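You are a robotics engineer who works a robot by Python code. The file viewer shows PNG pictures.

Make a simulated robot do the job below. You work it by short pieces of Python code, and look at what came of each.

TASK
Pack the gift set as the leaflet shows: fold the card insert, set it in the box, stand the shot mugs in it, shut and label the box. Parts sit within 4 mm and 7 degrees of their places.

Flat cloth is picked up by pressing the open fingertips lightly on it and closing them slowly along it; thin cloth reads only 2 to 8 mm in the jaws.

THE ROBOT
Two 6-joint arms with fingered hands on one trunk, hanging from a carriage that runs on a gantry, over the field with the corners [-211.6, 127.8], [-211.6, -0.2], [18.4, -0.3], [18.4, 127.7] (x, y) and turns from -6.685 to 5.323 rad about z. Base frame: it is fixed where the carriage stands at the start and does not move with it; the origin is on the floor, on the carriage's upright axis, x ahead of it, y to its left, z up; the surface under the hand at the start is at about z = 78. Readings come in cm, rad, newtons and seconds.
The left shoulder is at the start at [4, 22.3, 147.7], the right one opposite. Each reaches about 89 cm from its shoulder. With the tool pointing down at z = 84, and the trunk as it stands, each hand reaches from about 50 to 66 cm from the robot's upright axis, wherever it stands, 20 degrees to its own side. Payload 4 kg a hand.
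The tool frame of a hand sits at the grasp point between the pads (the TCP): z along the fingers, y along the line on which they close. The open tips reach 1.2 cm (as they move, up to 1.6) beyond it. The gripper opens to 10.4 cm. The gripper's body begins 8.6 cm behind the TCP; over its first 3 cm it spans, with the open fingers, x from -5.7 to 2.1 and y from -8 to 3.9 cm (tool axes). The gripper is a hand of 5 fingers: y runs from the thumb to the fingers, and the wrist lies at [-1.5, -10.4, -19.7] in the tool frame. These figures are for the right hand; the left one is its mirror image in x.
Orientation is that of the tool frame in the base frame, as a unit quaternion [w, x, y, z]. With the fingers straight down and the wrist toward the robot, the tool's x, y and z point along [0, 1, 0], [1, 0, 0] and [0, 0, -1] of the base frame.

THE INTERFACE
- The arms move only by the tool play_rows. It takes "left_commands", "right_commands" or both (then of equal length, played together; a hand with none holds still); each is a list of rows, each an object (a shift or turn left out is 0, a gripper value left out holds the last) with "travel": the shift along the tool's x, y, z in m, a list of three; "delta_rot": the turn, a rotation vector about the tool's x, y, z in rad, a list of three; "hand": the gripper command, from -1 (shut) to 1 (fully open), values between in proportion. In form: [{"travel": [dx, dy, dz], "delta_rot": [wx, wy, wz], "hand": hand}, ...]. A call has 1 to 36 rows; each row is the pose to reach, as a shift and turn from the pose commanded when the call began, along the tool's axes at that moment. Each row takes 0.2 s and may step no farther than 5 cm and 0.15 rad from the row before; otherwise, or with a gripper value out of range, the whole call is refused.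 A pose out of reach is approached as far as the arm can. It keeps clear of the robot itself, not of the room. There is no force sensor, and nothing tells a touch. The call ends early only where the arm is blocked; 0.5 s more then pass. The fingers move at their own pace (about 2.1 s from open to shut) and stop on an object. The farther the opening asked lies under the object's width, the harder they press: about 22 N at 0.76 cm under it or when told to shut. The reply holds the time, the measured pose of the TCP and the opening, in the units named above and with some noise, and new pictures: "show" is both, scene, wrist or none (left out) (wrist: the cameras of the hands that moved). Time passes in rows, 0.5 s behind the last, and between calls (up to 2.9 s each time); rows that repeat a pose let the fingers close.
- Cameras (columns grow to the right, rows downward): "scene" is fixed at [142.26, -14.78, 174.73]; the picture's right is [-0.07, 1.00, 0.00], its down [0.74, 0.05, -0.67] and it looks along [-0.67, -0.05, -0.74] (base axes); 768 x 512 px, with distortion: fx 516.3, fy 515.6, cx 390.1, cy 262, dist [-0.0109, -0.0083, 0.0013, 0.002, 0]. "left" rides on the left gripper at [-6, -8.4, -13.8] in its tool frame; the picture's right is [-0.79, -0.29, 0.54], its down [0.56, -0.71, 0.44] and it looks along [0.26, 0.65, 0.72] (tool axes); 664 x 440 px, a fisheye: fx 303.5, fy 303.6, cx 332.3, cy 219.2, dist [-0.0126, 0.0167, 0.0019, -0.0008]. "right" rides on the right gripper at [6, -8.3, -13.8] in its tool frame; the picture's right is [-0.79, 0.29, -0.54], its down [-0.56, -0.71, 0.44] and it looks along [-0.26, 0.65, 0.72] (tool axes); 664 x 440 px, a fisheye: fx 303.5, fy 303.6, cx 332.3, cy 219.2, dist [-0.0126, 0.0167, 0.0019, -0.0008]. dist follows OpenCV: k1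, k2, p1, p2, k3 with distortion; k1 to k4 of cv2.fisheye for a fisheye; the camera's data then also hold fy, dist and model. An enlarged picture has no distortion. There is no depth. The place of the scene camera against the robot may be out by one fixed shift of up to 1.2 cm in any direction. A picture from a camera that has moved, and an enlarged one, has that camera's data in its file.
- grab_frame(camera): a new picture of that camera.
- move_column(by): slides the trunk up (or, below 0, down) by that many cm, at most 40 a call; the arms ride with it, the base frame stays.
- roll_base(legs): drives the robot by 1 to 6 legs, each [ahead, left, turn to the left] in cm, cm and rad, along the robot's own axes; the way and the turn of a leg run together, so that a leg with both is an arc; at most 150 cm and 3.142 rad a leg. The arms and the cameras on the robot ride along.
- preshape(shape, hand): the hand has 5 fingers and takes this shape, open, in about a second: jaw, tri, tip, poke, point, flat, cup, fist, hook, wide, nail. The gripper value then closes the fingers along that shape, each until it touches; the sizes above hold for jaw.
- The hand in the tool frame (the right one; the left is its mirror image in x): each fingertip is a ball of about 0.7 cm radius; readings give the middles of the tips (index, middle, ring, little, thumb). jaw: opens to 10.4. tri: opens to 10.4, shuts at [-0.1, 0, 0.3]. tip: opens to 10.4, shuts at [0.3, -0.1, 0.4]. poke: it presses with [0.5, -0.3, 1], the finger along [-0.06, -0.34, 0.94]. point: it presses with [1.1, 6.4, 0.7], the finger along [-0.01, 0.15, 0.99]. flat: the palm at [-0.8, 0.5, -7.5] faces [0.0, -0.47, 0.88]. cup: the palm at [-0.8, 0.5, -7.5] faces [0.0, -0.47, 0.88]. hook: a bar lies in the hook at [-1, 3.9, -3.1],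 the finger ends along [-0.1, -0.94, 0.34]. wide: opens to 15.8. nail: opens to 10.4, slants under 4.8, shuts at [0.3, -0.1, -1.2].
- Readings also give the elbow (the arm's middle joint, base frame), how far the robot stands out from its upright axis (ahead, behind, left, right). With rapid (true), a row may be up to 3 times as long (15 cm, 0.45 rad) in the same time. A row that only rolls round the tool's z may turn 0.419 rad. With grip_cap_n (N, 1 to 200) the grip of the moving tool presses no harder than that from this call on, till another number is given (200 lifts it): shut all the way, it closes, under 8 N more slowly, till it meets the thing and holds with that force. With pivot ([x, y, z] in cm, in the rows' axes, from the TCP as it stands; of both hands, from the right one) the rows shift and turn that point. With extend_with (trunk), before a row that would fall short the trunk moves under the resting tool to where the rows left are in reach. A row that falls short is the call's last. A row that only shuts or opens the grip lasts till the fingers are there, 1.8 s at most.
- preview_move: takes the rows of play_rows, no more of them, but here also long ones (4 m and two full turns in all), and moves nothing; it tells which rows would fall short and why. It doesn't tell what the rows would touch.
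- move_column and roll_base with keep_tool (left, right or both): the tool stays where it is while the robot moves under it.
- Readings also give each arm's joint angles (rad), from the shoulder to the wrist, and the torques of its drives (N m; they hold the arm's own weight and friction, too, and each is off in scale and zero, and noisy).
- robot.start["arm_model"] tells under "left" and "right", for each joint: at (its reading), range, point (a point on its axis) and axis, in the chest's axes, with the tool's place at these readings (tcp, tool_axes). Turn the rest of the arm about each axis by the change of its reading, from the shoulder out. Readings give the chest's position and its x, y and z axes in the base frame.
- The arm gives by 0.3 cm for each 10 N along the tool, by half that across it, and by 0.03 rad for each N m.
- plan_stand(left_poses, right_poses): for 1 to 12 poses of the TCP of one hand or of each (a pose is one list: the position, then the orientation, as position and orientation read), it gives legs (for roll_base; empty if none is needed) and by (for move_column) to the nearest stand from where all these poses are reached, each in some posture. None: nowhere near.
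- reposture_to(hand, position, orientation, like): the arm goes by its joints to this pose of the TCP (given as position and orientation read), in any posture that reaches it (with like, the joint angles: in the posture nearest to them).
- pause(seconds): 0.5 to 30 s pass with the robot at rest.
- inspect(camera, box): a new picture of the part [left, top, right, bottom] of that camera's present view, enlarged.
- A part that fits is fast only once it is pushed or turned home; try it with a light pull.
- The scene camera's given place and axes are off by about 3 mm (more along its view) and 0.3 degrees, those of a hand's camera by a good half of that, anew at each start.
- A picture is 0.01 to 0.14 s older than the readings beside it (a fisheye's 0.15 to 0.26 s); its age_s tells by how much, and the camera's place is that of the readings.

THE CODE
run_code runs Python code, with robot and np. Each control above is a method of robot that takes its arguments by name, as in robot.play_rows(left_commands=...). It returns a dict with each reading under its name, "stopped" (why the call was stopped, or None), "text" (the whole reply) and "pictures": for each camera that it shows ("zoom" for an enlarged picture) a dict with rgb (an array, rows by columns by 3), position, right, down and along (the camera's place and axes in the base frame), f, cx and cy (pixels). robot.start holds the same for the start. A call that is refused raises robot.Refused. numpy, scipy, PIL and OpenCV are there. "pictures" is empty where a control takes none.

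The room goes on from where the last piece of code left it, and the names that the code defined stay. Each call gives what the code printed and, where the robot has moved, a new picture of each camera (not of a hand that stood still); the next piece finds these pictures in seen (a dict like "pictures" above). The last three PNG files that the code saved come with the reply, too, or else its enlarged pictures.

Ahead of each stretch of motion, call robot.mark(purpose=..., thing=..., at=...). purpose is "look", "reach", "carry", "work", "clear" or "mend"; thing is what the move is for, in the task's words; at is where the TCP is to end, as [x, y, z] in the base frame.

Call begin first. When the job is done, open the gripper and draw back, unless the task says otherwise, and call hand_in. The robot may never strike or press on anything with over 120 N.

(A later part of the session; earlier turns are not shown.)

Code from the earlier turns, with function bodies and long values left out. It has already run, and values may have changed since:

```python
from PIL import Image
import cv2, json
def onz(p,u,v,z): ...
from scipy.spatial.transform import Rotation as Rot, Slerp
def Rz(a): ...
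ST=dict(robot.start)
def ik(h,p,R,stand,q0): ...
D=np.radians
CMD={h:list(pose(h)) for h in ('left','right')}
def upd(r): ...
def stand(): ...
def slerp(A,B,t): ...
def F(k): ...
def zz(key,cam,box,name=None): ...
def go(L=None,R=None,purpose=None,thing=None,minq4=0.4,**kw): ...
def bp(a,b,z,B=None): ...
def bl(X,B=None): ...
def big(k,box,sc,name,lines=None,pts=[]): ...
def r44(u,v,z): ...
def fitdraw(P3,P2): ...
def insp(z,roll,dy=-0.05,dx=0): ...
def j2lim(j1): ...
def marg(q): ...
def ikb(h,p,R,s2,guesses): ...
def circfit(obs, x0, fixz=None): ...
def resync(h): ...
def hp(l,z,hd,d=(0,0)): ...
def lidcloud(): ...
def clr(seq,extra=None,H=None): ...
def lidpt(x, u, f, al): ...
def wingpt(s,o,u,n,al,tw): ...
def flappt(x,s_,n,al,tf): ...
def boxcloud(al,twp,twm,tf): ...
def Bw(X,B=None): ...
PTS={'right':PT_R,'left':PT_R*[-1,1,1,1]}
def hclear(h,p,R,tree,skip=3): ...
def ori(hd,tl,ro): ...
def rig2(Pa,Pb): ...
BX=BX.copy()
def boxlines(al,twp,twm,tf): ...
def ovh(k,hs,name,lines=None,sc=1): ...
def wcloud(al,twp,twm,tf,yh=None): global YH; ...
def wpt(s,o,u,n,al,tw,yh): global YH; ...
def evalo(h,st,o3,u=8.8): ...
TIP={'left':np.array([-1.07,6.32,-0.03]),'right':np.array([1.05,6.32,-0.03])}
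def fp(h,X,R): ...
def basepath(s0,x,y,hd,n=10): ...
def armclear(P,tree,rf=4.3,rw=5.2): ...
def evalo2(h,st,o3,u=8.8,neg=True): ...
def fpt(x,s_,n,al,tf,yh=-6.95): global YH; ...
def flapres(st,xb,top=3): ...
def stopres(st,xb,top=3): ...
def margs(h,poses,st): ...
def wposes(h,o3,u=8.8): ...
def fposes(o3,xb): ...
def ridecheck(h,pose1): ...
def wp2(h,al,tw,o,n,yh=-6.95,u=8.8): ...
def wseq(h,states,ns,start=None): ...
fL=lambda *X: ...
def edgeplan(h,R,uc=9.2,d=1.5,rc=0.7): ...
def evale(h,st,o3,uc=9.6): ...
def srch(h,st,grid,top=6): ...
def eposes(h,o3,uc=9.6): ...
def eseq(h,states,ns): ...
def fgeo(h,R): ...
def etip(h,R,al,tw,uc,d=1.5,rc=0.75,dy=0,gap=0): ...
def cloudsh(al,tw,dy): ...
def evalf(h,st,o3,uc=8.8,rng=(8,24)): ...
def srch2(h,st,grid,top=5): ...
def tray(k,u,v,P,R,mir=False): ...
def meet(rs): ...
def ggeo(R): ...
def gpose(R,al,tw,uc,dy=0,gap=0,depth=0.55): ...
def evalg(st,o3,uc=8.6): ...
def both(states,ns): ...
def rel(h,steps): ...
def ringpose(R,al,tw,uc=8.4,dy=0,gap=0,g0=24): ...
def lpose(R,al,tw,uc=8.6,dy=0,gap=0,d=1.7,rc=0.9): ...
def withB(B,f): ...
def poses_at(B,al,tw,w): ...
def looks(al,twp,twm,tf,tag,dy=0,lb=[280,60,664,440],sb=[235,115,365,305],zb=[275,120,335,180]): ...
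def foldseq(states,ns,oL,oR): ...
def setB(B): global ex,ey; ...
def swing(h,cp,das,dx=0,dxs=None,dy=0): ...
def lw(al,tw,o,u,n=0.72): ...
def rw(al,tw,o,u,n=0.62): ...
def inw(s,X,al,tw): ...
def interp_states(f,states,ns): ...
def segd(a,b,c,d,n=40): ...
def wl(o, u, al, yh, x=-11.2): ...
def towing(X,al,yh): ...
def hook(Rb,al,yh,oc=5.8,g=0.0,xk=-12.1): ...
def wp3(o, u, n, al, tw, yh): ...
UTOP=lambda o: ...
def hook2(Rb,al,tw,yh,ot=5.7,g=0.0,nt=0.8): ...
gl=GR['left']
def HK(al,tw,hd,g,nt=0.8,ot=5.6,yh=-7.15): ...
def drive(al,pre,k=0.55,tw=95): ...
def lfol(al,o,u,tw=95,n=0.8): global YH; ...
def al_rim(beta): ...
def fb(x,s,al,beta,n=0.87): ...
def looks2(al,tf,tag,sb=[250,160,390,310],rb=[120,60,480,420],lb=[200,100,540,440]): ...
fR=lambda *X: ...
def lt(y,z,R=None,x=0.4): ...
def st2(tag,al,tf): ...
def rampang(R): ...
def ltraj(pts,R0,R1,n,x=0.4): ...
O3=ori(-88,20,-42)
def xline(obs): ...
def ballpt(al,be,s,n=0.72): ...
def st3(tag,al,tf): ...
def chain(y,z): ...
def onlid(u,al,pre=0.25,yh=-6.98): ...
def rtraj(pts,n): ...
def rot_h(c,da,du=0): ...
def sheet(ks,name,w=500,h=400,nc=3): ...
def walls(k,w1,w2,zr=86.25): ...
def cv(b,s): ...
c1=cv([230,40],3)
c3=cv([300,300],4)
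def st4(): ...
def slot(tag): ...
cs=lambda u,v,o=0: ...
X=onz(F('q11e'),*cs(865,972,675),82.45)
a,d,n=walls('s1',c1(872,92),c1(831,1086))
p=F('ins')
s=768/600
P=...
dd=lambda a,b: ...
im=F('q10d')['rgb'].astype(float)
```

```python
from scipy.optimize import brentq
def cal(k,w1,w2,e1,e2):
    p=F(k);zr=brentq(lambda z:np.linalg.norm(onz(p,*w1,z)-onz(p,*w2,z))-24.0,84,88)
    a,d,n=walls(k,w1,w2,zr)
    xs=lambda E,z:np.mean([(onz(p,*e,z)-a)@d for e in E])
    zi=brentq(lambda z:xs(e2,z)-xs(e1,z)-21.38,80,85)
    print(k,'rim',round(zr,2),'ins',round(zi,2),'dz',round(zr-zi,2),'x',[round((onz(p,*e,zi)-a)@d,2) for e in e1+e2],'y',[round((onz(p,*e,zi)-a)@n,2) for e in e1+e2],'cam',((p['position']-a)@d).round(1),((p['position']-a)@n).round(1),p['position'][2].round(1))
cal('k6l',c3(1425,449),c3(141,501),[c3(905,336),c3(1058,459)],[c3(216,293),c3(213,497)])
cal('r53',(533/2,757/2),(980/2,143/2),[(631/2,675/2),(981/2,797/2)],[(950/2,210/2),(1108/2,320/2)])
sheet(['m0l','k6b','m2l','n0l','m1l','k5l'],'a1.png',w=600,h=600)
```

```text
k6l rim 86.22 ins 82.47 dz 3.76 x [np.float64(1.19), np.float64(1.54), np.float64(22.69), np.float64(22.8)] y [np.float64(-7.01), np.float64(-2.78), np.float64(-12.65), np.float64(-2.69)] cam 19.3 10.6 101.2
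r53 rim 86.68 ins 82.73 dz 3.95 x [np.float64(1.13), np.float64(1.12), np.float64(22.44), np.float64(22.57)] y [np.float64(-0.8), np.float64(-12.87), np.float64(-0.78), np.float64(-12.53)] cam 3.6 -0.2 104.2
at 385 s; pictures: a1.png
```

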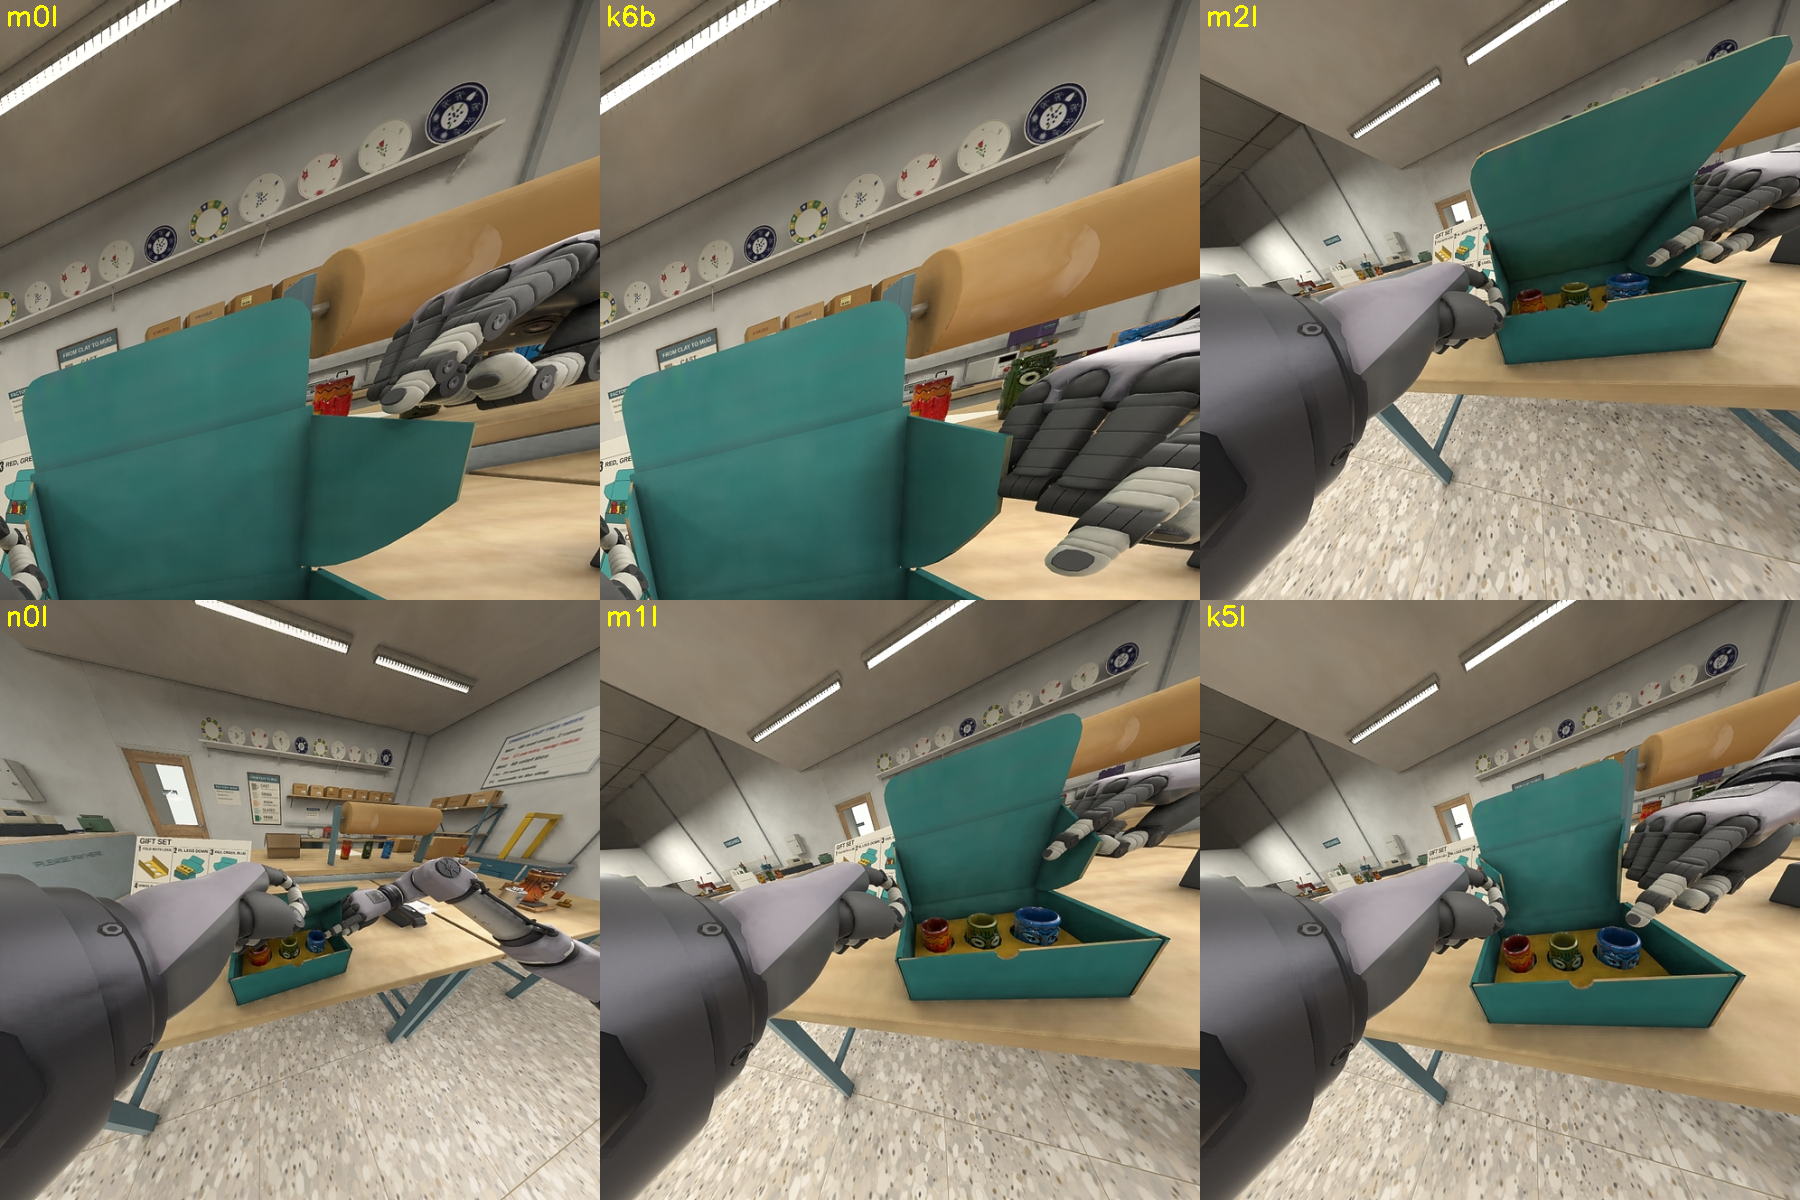

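```python
q0=np.array(ST['left_joint angles']);res=[];st=stand()
for hd in range(-105,-64,10):
  for tl in (40,48,56,64,72):
    for ro in range(-60,11,10):
        R=ori(hd,tl,ro);d=Rz(D(BX[2])).T@R@np.array([0,0.14,1.]);d/=np.linalg.norm(d)
        ang=np.degrees(np.arccos(-d[1]))
        if ang>30: continue
        p,_=fp('left',bp(-2.3,7.0,87.0),R);q,e,P=ik('left',p,R,st,q0)
        if e>0.1: continue
        S=PTS['left'];Wp=bl(p+S[:,:3]@R.T)
        tab=min(np.hypot(max(w[1]-9.0,0),max(w[2]-78.1,0))-s for w,s in zip(Wp,S[:,3]))
        wall=min(np.hypot(max(w[1]-7.05,0),max(w[2]-86.3,0))-s for w,s in zip(Wp[3:],S[3:,3]))
        res.append((round(marg(q),2),hd,tl,ro,round(ang),d.round(2),round(tab,1),round(wall,1),round(np.degrees(Rot.from_matrix(R@O3.T).magnitude())),q.round(2)))
res.sort(key=lambda x:x[8])
for x in res[:25]:print(x)
```

```text
(np.float64(0.72), -75, 56, -30, 30, array([-0.34, -0.87, -0.36]), np.float64(4.8), np.float64(2.6), 42, array([-0.09,  0.09,  0.  ,  1.73,  1.75, -0.84, -1.29]))
(np.float64(0.75), -65, 56, -40, 28, array([-0.34, -0.89, -0.31]), np.float64(4.2), np.float64(2.5), 43, array([-0.1 ,  0.08,  0.  ,  1.7 ,  1.85, -0.81, -1.31]))
(np.float64(0.55), -75, 56, -20, 26, array([-0.17, -0.9 , -0.41]), np.float64(5.6), np.float64(2.7), 48, array([-0.17,  0.02,  0.  ,  1.85,  1.59, -0.71, -1.31]))
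(np.float64(0.5), -65, 56, -30, 24, array([-0.18, -0.91, -0.36]), np.float64(5.4), np.float64(2.7), 48, array([-0.18,  0.01,  0.  ,  1.82,  1.67, -0.68, -1.32]))
(np.float64(0.6), -85, 56, -10, 27, array([-0.16, -0.89, -0.43]), np.float64(5.6), np.float64(2.7), 49, array([-0.15,  0.04,  0.  ,  1.85,  1.56, -0.75, -1.35]))
(np.float64(0.77), -75, 64, -30, 25, array([-0.33, -0.91, -0.25]), np.float64(4.0), np.float64(2.5), 49, array([-0.04,  0.11,  0.  ,  1.56,  2.03, -0.91, -1.6 ]))
(np.float64(0.82), -85, 64, -20, 26, array([-0.33, -0.9 , -0.28]), np.float64(4.2), np.float64(2.5), 50, array([-0.02,  0.12,  0.  ,  1.58,  1.98, -0.92, -1.6 ]))
(np.float64(0.7), -65, 64, -40, 23, array([-0.33, -0.92, -0.21]), np.float64(3.6), np.float64(2.5), 50, array([-0.04,  0.1 ,  0.  ,  1.53,  2.1 , -0.9 , -1.62]))
(np.float64(0.85), -95, 64, -10, 26, array([-0.32, -0.9 , -0.3 ]), np.float64(4.4), np.float64(2.5), 51, array([-0.01,  0.13,  0.  ,  1.58,  1.95, -0.95, -1.64]))
(np.float64(0.6), -95, 56, 0, 27, array([-0.14, -0.89, -0.44]), np.float64(5.6), np.float64(2.8), 52, array([-0.13,  0.06,  0.  ,  1.85,  1.56, -0.78, -1.42]))
(np.float64(0.86), -105, 64, 0, 26, array([-0.31, -0.9 , -0.31]), np.float64(4.5), np.float64(2.5), 54, array([ 0.01,  0.14,  0.  ,  1.57,  1.94, -0.98, -1.69]))
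(np.float64(0.11), -75, 56, -10, 25, array([-0.  , -0.9 , -0.43]), np.float64(5.6), np.float64(2.8), 54, array([-0.24, -0.09,  0.  ,  1.93,  1.43, -0.61, -1.36]))
(np.float64(0.75), -75, 64, -20, 19, array([-0.16, -0.94, -0.28]), np.float64(4.7), np.float64(2.6), 54, array([-0.12,  0.06,  0.  ,  1.68,  1.97, -0.75, -1.67]))
(np.float64(0.58), -75, 72, -40, 30, array([-0.48, -0.87, -0.1 ]), np.float64(1.9), np.float64(1.4), 54, array([ 0.15,  0.13,  0.  ,  1.2 ,  2.22, -1.22, -1.77]))
(np.float64(0.04), -65, 56, -20, 24, array([-0.01, -0.91, -0.41]), np.float64(5.5), np.float64(2.8), 54, array([-0.26, -0.1 ,  0.  ,  1.91,  1.48, -0.58, -1.34]))
(np.float64(0.7), -65, 64, -30, 18, array([-0.17, -0.95, -0.25]), np.float64(4.5), np.float64(2.6), 54, array([-0.13,  0.05,  0.  ,  1.66,  2.04, -0.74, -1.69]))
(np.float64(0.63), -105, 56, 10, 27, array([-0.13, -0.89, -0.43]), np.float64(5.5), np.float64(2.8), 55, array([-0.11,  0.08,  0.  ,  1.82,  1.6 , -0.81, -1.53]))
(np.float64(0.76), -85, 64, -10, 20, array([-0.16, -0.94, -0.3 ]), np.float64(4.8), np.float64(2.7), 55, array([-0.11,  0.08,  0.  ,  1.69,  1.92, -0.77, -1.69]))
(np.float64(0.54), -65, 72, -50, 29, array([-0.48, -0.88, -0.06]), np.float64(1.6), np.float64(1.4), 55, array([ 0.15,  0.11,  0.  ,  1.16,  2.26, -1.23, -1.78]))
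(np.float64(0.22), -85, 56, 0, 26, array([ 0.01, -0.9 , -0.44]), np.float64(5.6), np.float64(2.8), 56, array([-0.23, -0.06,  0.  ,  1.93,  1.42, -0.64, -1.42]))
(np.float64(0.76), -95, 64, 0, 20, array([-0.15, -0.94, -0.31]), np.float64(4.8), np.float64(2.7), 57, array([-0.1 ,  0.09,  0.  ,  1.69,  1.91, -0.79, -1.73]))
(np.float64(0.6), -85, 72, -20, 21, array([-0.33, -0.93, -0.16]), np.float64(3.2), np.float64(2.2), 57, array([ 0.05,  0.12,  0.  ,  1.38,  2.2 , -1.04, -1.86]))
(np.float64(0.57), -75, 72, -30, 21, array([-0.33, -0.94, -0.13]), np.float64(3.0), np.float64(2.2), 57, array([ 0.04,  0.11,  0.  ,  1.36,  2.23, -1.04, -1.85]))
(np.float64(0.52), -65, 72, -40, 20, array([-0.32, -0.94, -0.1 ]), np.float64(2.7), np.float64(2.2), 57, array([ 0.04,  0.1 ,  0.  ,  1.33,  2.28, -1.05, -1.86]))
(np.float64(0.63), -95, 72, -10, 21, array([-0.32, -0.93, -0.17]), np.float64(3.3), np.float64(2.2), 58, array([ 0.06,  0.13,  0.  ,  1.38,  2.17, -1.06, -1.88]))
at 385 s; pictures: none, as the robot has not moved
```

```python
O5=ori(-80,66,-25)
cR=bl(CMD['right'][0]+CMD['right'][1]@TIP['right']);cL=bl(CMD['left'][0]+CMD['left'][1]@TIP['left'])
L=[]
for t,y in zip((0.06,0.2,0.36,0.52,0.68,0.84,0.96,1),(7.3,7.7,7.9,7.9,7.9,7.7,7.45,7.25)):
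    L.append(lt(y,cL[2]+(86.95-cL[2])*t,slerp(O3,O5,t),-2.3)+(gl,))
L+=[lt(y,z,O5,-2.3)+(gl,) for y,z in((7.0,86.95),(6.95,87.15),(6.92,87.4),(6.9,87.5))]
Rr=[fR(*cR)]*9+[fR(cR[0],cR[1],cR[2]+d) for d in(0.07,0.14,0.17)]
r=go(L,Rr,purpose='mend',thing='card insert')
if r is not None:
    st4();upd(robot.pause(seconds=0.7));st4();slot('q12')
```

```text
left pos [ 54.6  -30.52  81.51] err [-0.05 -0.01 -0.08] rot err [ 0.003 -0.002 -0.001] gap 0.0 
   q [-0.017, 0.115, 0.0, 1.546, 2.037, -0.934, -1.641] tau [9.48, 0.37, -0.52, 6.7, 1.17, -0.27, -0.05] elb [42.21, 15.24, 89.34]
right pos [ 50.76 -42.73  87.16] err [ 0.08 -0.03  0.07] rot err [-0.    -0.002  0.003] gap 9.57 
   q [0.571, -0.112, 0.0, 1.44, 0.819, -1.705, -0.648] tau [17.67, -2.32, 0.09, 7.51, 0.46, 0.38, 0.08] elb [20.47, -27.86, 96.36]
[-1.1, 6.27, -0.04] [1.07, 6.37, -0.01] W [-4.58 -2.36  1.15] [ 1.84  3.24 -1.55]
L [-2.3   6.88 87.43] R [-0.24 -1.19 88.9 ] Lerr [-0.05 -0.01 -0.08] Rerr [ 0.08 -0.03  0.07]
[-1.1, 6.27, -0.04] [1.07, 6.37, -0.01] W [-3.9   0.93  1.34] [ 1.68  3.13 -1.47]
L [-2.31  6.86 87.46] R [-0.24 -1.19 88.9 ] Lerr [-0.05 -0.03 -0.05] Rerr [ 0.08 -0.03  0.07]
at 389 s; pictures: scene, left, a1.png
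```

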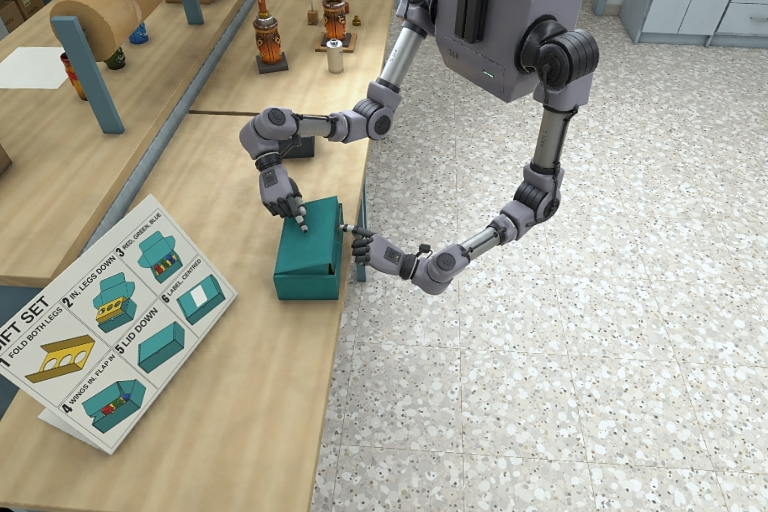

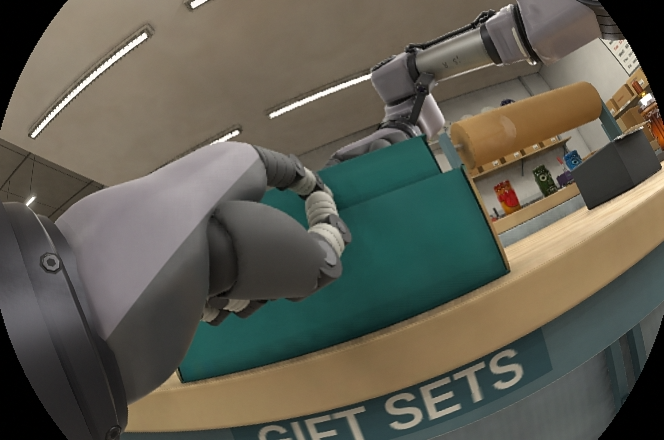

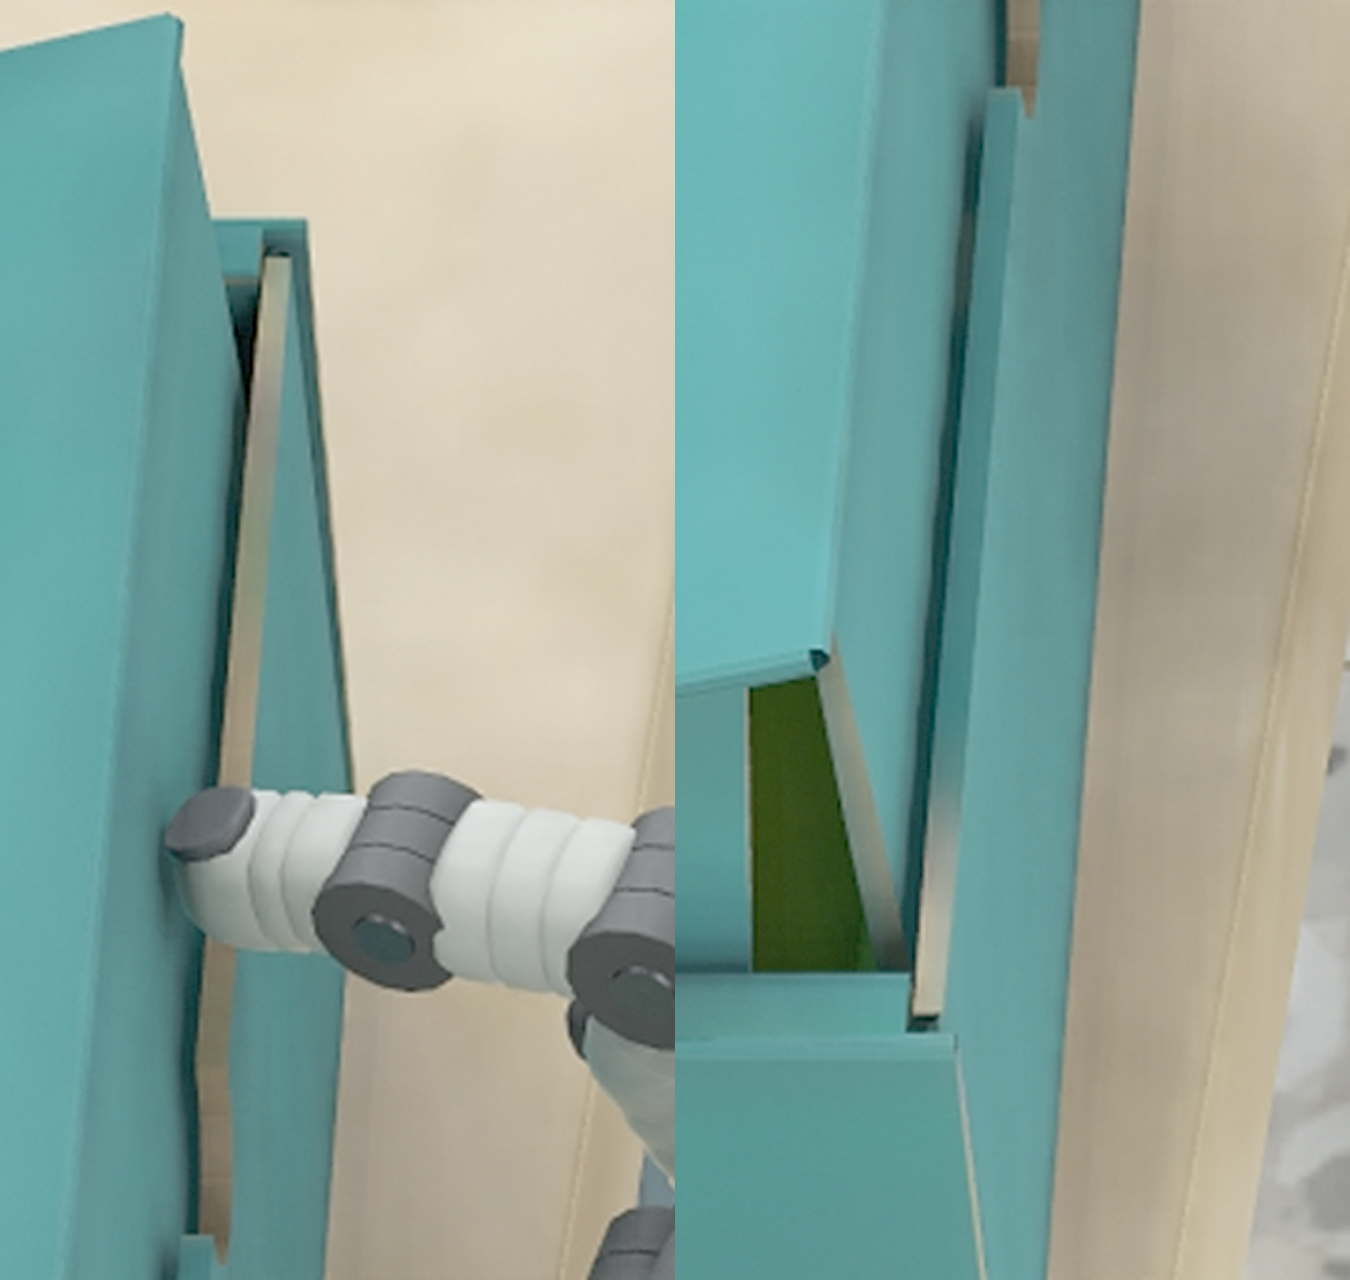

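```python
cR=bl(CMD['right'][0]+CMD['right'][1]@TIP['right']);print(cR)
tR=np.array([cR[0],-1.1,88.55])
Rr=[fR(*(cR+(tR-cR)*t)) for t in(0.6,1,1,1,1,1)]
L=[lt(y,z,O5,-2.3)+(gl,) for y,z in((6.9,87.5),(6.8,87.52),(6.65,87.56),(6.5,87.6),(6.35,87.64),(6.3,87.66))]
r=go(L,Rr,purpose='mend',thing='card insert')
if r is not None:
    st4();slot('q13')
```

```text
[-0.35568371 -1.2        88.82      ]
left pos [ 54.57 -30.99  81.82] err [-0.12  0.11  0.07] rot err [-0.003 -0.002 -0.005] gap 9.61 
   q [-0.005, 0.106, 0.0, 1.538, 2.033, -0.939, -1.644] tau [10.6, -0.24, -0.37, 7.07, 1.42, 0.0, -0.06] elb [42.18, 14.6, 89.08]
right pos [ 50.79 -42.7   86.93] err [ 0.12 -0.1   0.11] rot err [ 0.002 -0.005 -0.001] gap 0.0 
   q [0.567, -0.112, 0.0, 1.442, 0.82, -1.7, -0.648] tau [15.42, -2.23, -0.05, 6.87, 0.52, -0.02, 0.07] elb [20.32, -27.98, 96.4]
[-1.13, 6.21, 0.04] [1.18, 6.4, 0.01] W [-4.   -4.61  1.8 ] [ 0.79  5.01 -3.71]
L [-2.43  6.42 87.68] R [-0.19 -1.08 88.72] Lerr [-0.12  0.11  0.07] Rerr [ 0.12 -0.1   0.11]
at 391 s; pictures: scene, right, left, a1.png
```

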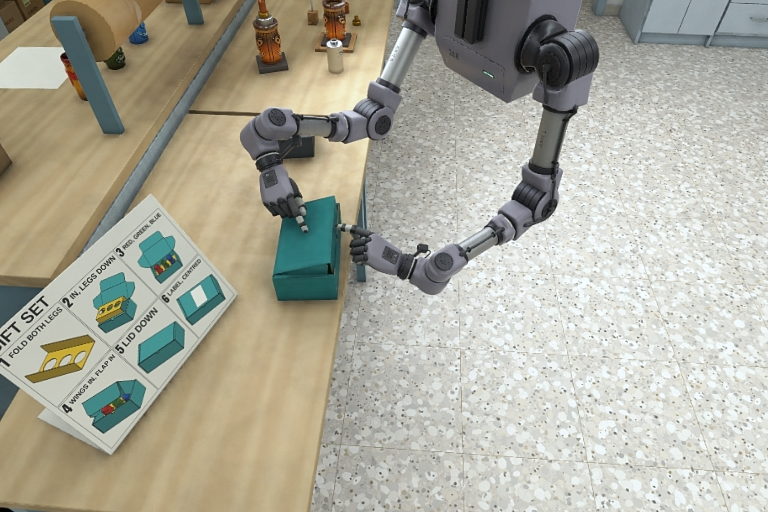

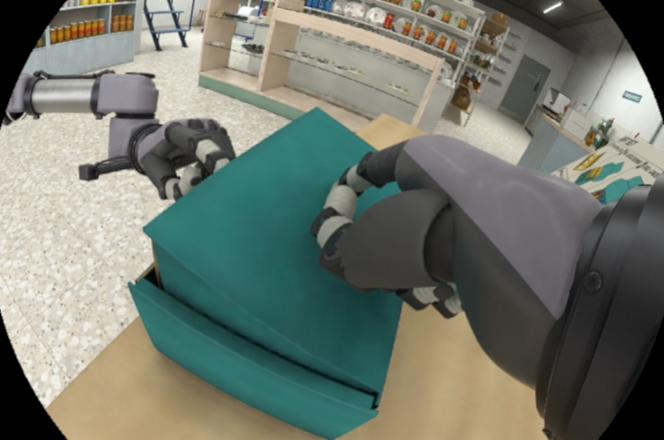

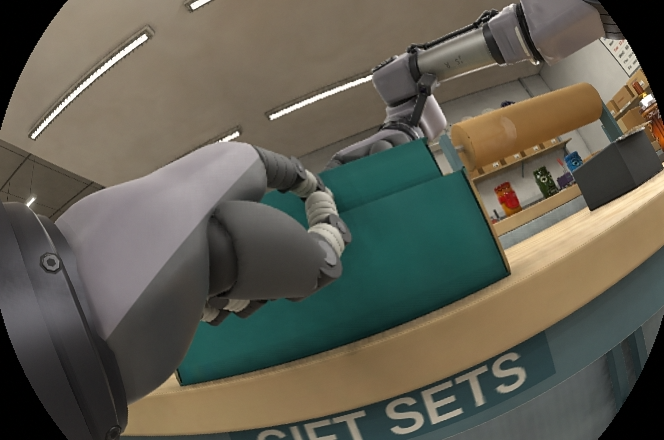

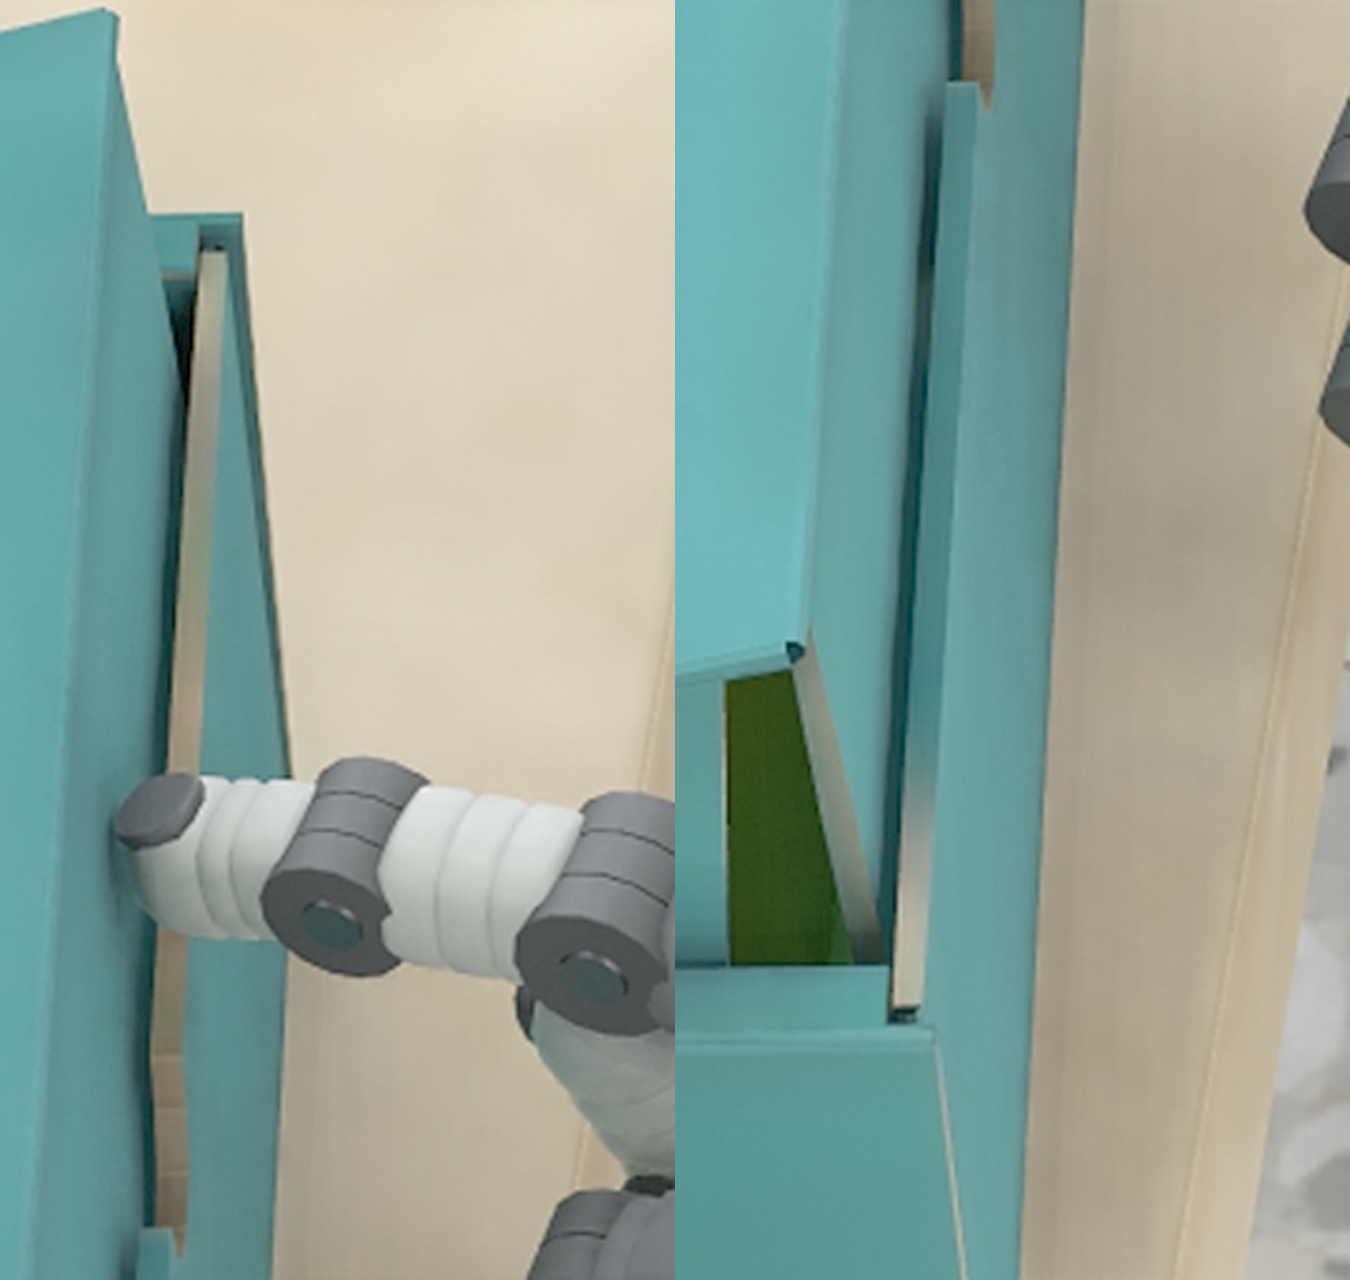

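```python
setB([56.68,-40.07,5.55])
cR=bl(CMD['right'][0]+CMD['right'][1]@TIP['right']);cL=bl(CMD['left'][0]+CMD['left'][1]@TIP['left']);print(cR.round(2),cL.round(2))
Rr=[fR(-0.3,y,z) for y,z in((cR[1]-0.2,89.0),(-1.7,88.9),(-2.8,88.55),(-3.25,88.1),(-3.2,87.75),(-3.15,87.68))];Rr+=[Rr[-1]]*4
L=[lt(y,z,O5,x)+(gl,) for x,y,z in((-2.2,7.25,87.6),(-1.5,7.4,87.4),(-0.8,7.4,87.1),(-0.35,7.3,86.95),(-0.3,7.15,86.9),(-0.3,7.0,86.9),(-0.3,6.85,86.92),(-0.3,6.7,86.95),(-0.3,6.55,86.98),(-0.3,6.48,87.0))]
r=go(L,Rr,purpose='mend',thing='card insert')
def slot(tag,du=-3):
    zz(tag+'d','scene',[325+du,195,361+du,243]); zz(tag+'e','scene',[320+du,238,356+du,286]);o=[]
    for k in 'de':
        im=F(tag+k)['rgb'].astype(float);im=(255*(im/255)**0.55).astype(np.uint8);o.append(cv2.resize(im[:,250:520],None,fx=2.5,fy=2.5,interpolation=cv2.INTER_CUBIC))
    Image.fromarray(np.hstack(o)).save('a1.png')
if r is not None:
    st4();slot('q14')
```

```text
[-0.22 -0.5  88.55] [-1.99  6.94 87.66]
left pos [ 56.51 -31.19  81.11] err [0.09 0.21 0.02] rot err [-0.007 -0.003 -0.004] gap 0.0 
   q [0.045, 0.131, 0.0, 1.452, 2.08, -0.962, -1.679] tau [10.7, -0.23, -0.39, 7.1, 1.22, 0.13, -0.02] elb [43.81, 13.77, 89.49]
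right pos [ 51.07 -45.27  86.19] err [ 0.22 -0.03  0.24] rot err [ 0.001 -0.006 -0.003] gap 0.0 
   q [0.632, -0.066, 0.0, 1.309, 0.86, -1.655, -0.7] tau [15.86, -1.79, 0.04, 6.43, 0.36, -0.39, 0.03] elb [20.31, -30.01, 97.78]
[-1.1, 6.3, 0.0] [1.18, 6.42, -0.14] W [-3.48 -5.01  1.51] [-0.43  4.66 -3.47]
L [-0.16  6.69 87.07] R [-0.03 -3.14 88.12] Lerr [0.09 0.21 0.02] Rerr [ 0.22 -0.03  0.24]
at 393 s; pictures: scene, right, left, a1.png
```

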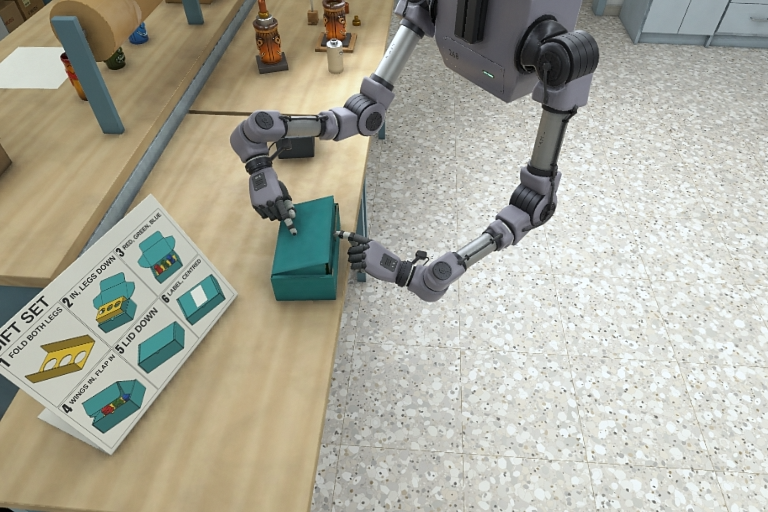

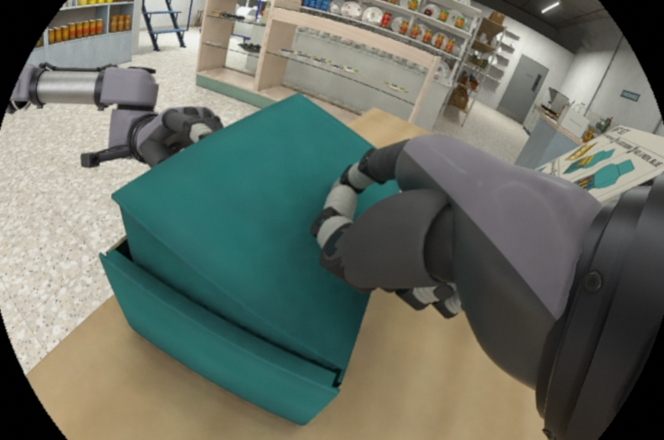

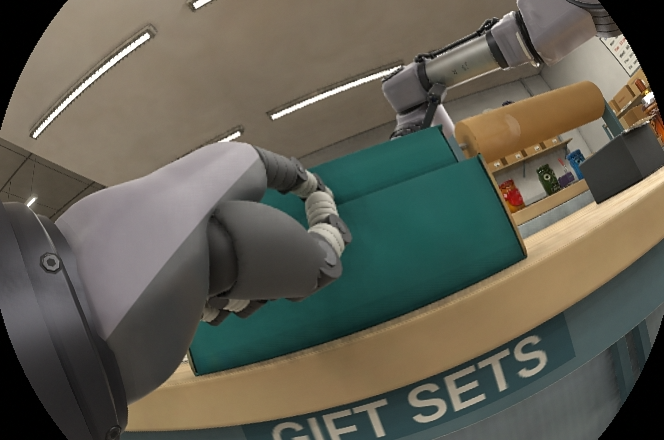

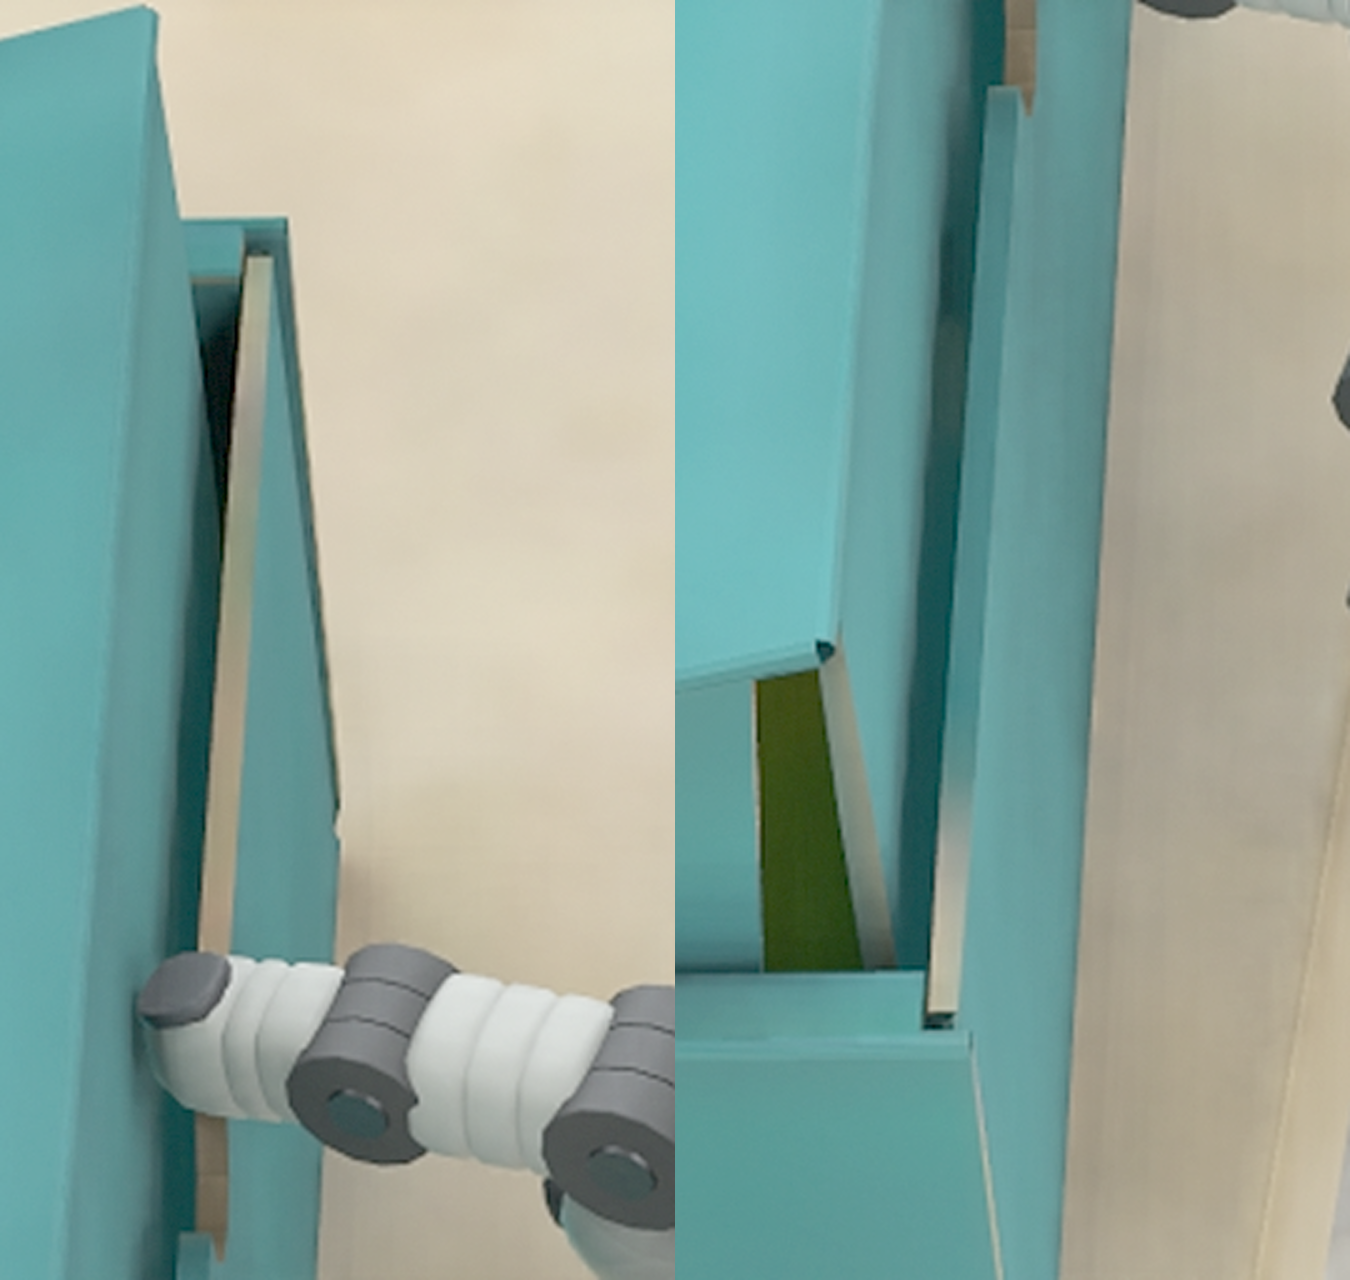

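```python
Rr=[fR(-0.3,-3.1,87.5)]*5
L=[lt(y,z,O5,-0.3)+(gl,) for y,z in((6.48,87.0),(6.35,87.04),(6.2,87.08),(6.08,87.12),(6.03,87.13))]
r=go(L,Rr,purpose='mend',thing='card insert')
if r is not None:
    st4();slot('q15',-4)
```

```text
left pos [ 56.55 -31.5   81.26] err [0.09 0.35 0.04] rot err [-0.007 -0.004 -0.005] gap 9.57 
   q [0.054, 0.126, 0.0, 1.445, 2.075, -0.963, -1.679] tau [12.79, -0.14, -0.42, 7.23, 1.35, 0.42, -0.02] elb [43.87, 13.6, 89.46]
right pos [ 51.06 -45.32  86.17] err [ 0.21 -0.13  0.4 ] rot err [ 0.002 -0.014 -0.006] gap 0.0 
   q [0.627, -0.063, 0.0, 1.312, 0.869, -1.648, -0.702] tau [13.01, -2.6, 0.03, 5.09, -0.16, -1.06, -0.04] elb [20.3, -30.47, 97.48]
[-1.0, 6.23, 0.01] [1.19, 6.38, 0.03] W [-1.63 -7.24  2.09] [-0.97  7.07 -7.33]
L [-0.07  6.37 87.13] R [-0.07 -3.13 87.99] Lerr [0.09 0.35 0.04] Rerr [ 0.21 -0.13  0.4 ]
at 395 s; pictures: scene, left, a1.png
```

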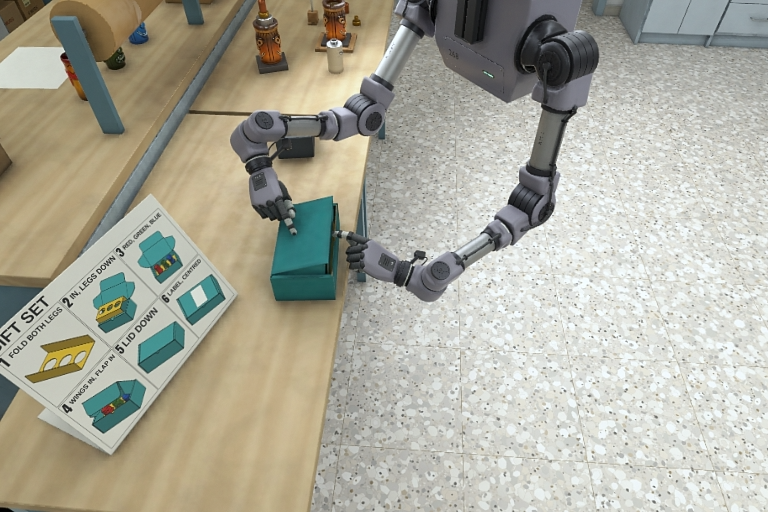

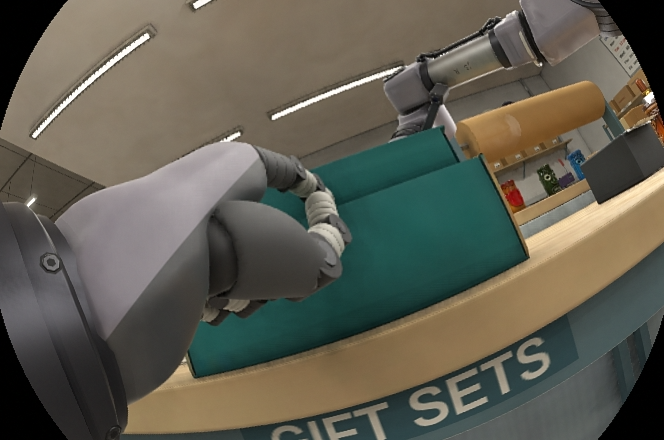

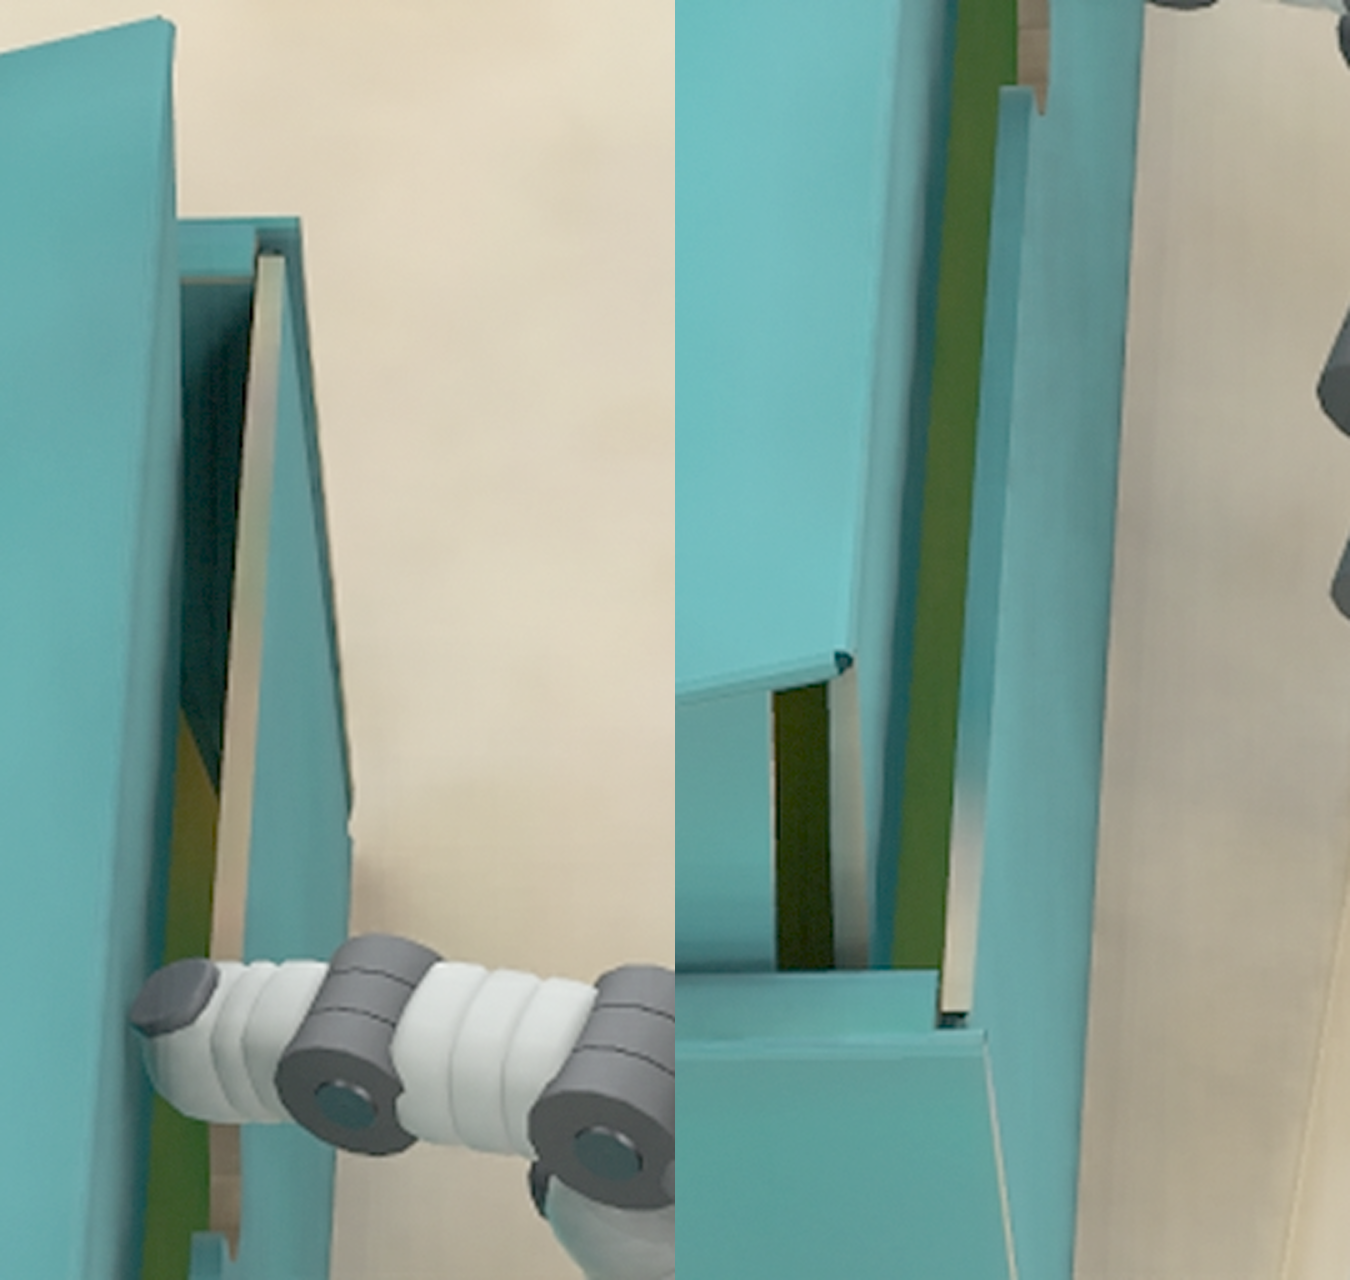

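```python
setB([56.72,-40.53,5.55])
cR=bl(CMD['right'][0]+CMD['right'][1]@TIP['right']);cL=bl(CMD['left'][0]+CMD['left'][1]@TIP['left']);print(cR.round(2),cL.round(2))
Rr=[fR(-0.3,y,z) for y,z in((cR[1],87.6),(cR[1]-0.2,88.1),(-4.2,88.1),(-5.6,87.6),(-6.0,87.0),(-5.9,86.62))];Rr+=[Rr[-1]]*5
L=[lt(y,z,O5,-0.3)+(gl,) for y,z in((6.9,87.1),(7.25,87.05),(7.3,87.0),(7.3,86.95),(7.25,86.92),(7.1,86.92),(6.9,86.98),(6.78,87.2),(6.7,87.45),(6.62,87.7),(6.58,87.8))]
r=go(L,Rr,purpose='mend',thing='card insert')
if r is not None:
    st4();slot('q16',-4)
```

```text
[-0.3  -2.64 87.5 ] [-0.3   6.49 87.13]
left pos [ 56.31 -31.73  81.87] err [-0.14  0.03 -0.02] rot err [-0.009  0.003 -0.005] gap 0.0 
   q [0.045, 0.124, 0.0, 1.478, 2.061, -0.949, -1.649] tau [11.35, -0.77, -0.55, 6.89, 1.19, -0.13, -0.02] elb [44.02, 13.78, 89.71]
right pos [ 51.12 -48.74  85.36] err [-0.04 -0.3   0.47] rot err [ 0.003 -0.021 -0.003] gap 9.61 
   q [0.73, -0.016, 0.0, 1.108, 0.915, -1.595, -0.792] tau [13.98, -3.0, -0.05, 4.95, 0.05, -0.14, 0.02] elb [20.43, -33.56, 99.94]
[-1.1, 6.24, -0.05] [1.14, 6.19, -0.07] W [-4.51 -6.68  1.22] [ 2.68  4.85 -8.07]
L [-0.36  6.71 87.8 ] R [-0.55 -6.16 87.25] Lerr [-0.14  0.03 -0.02] Rerr [-0.04 -0.3   0.47]
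at 397 s; pictures: scene, right, left, a1.png
```

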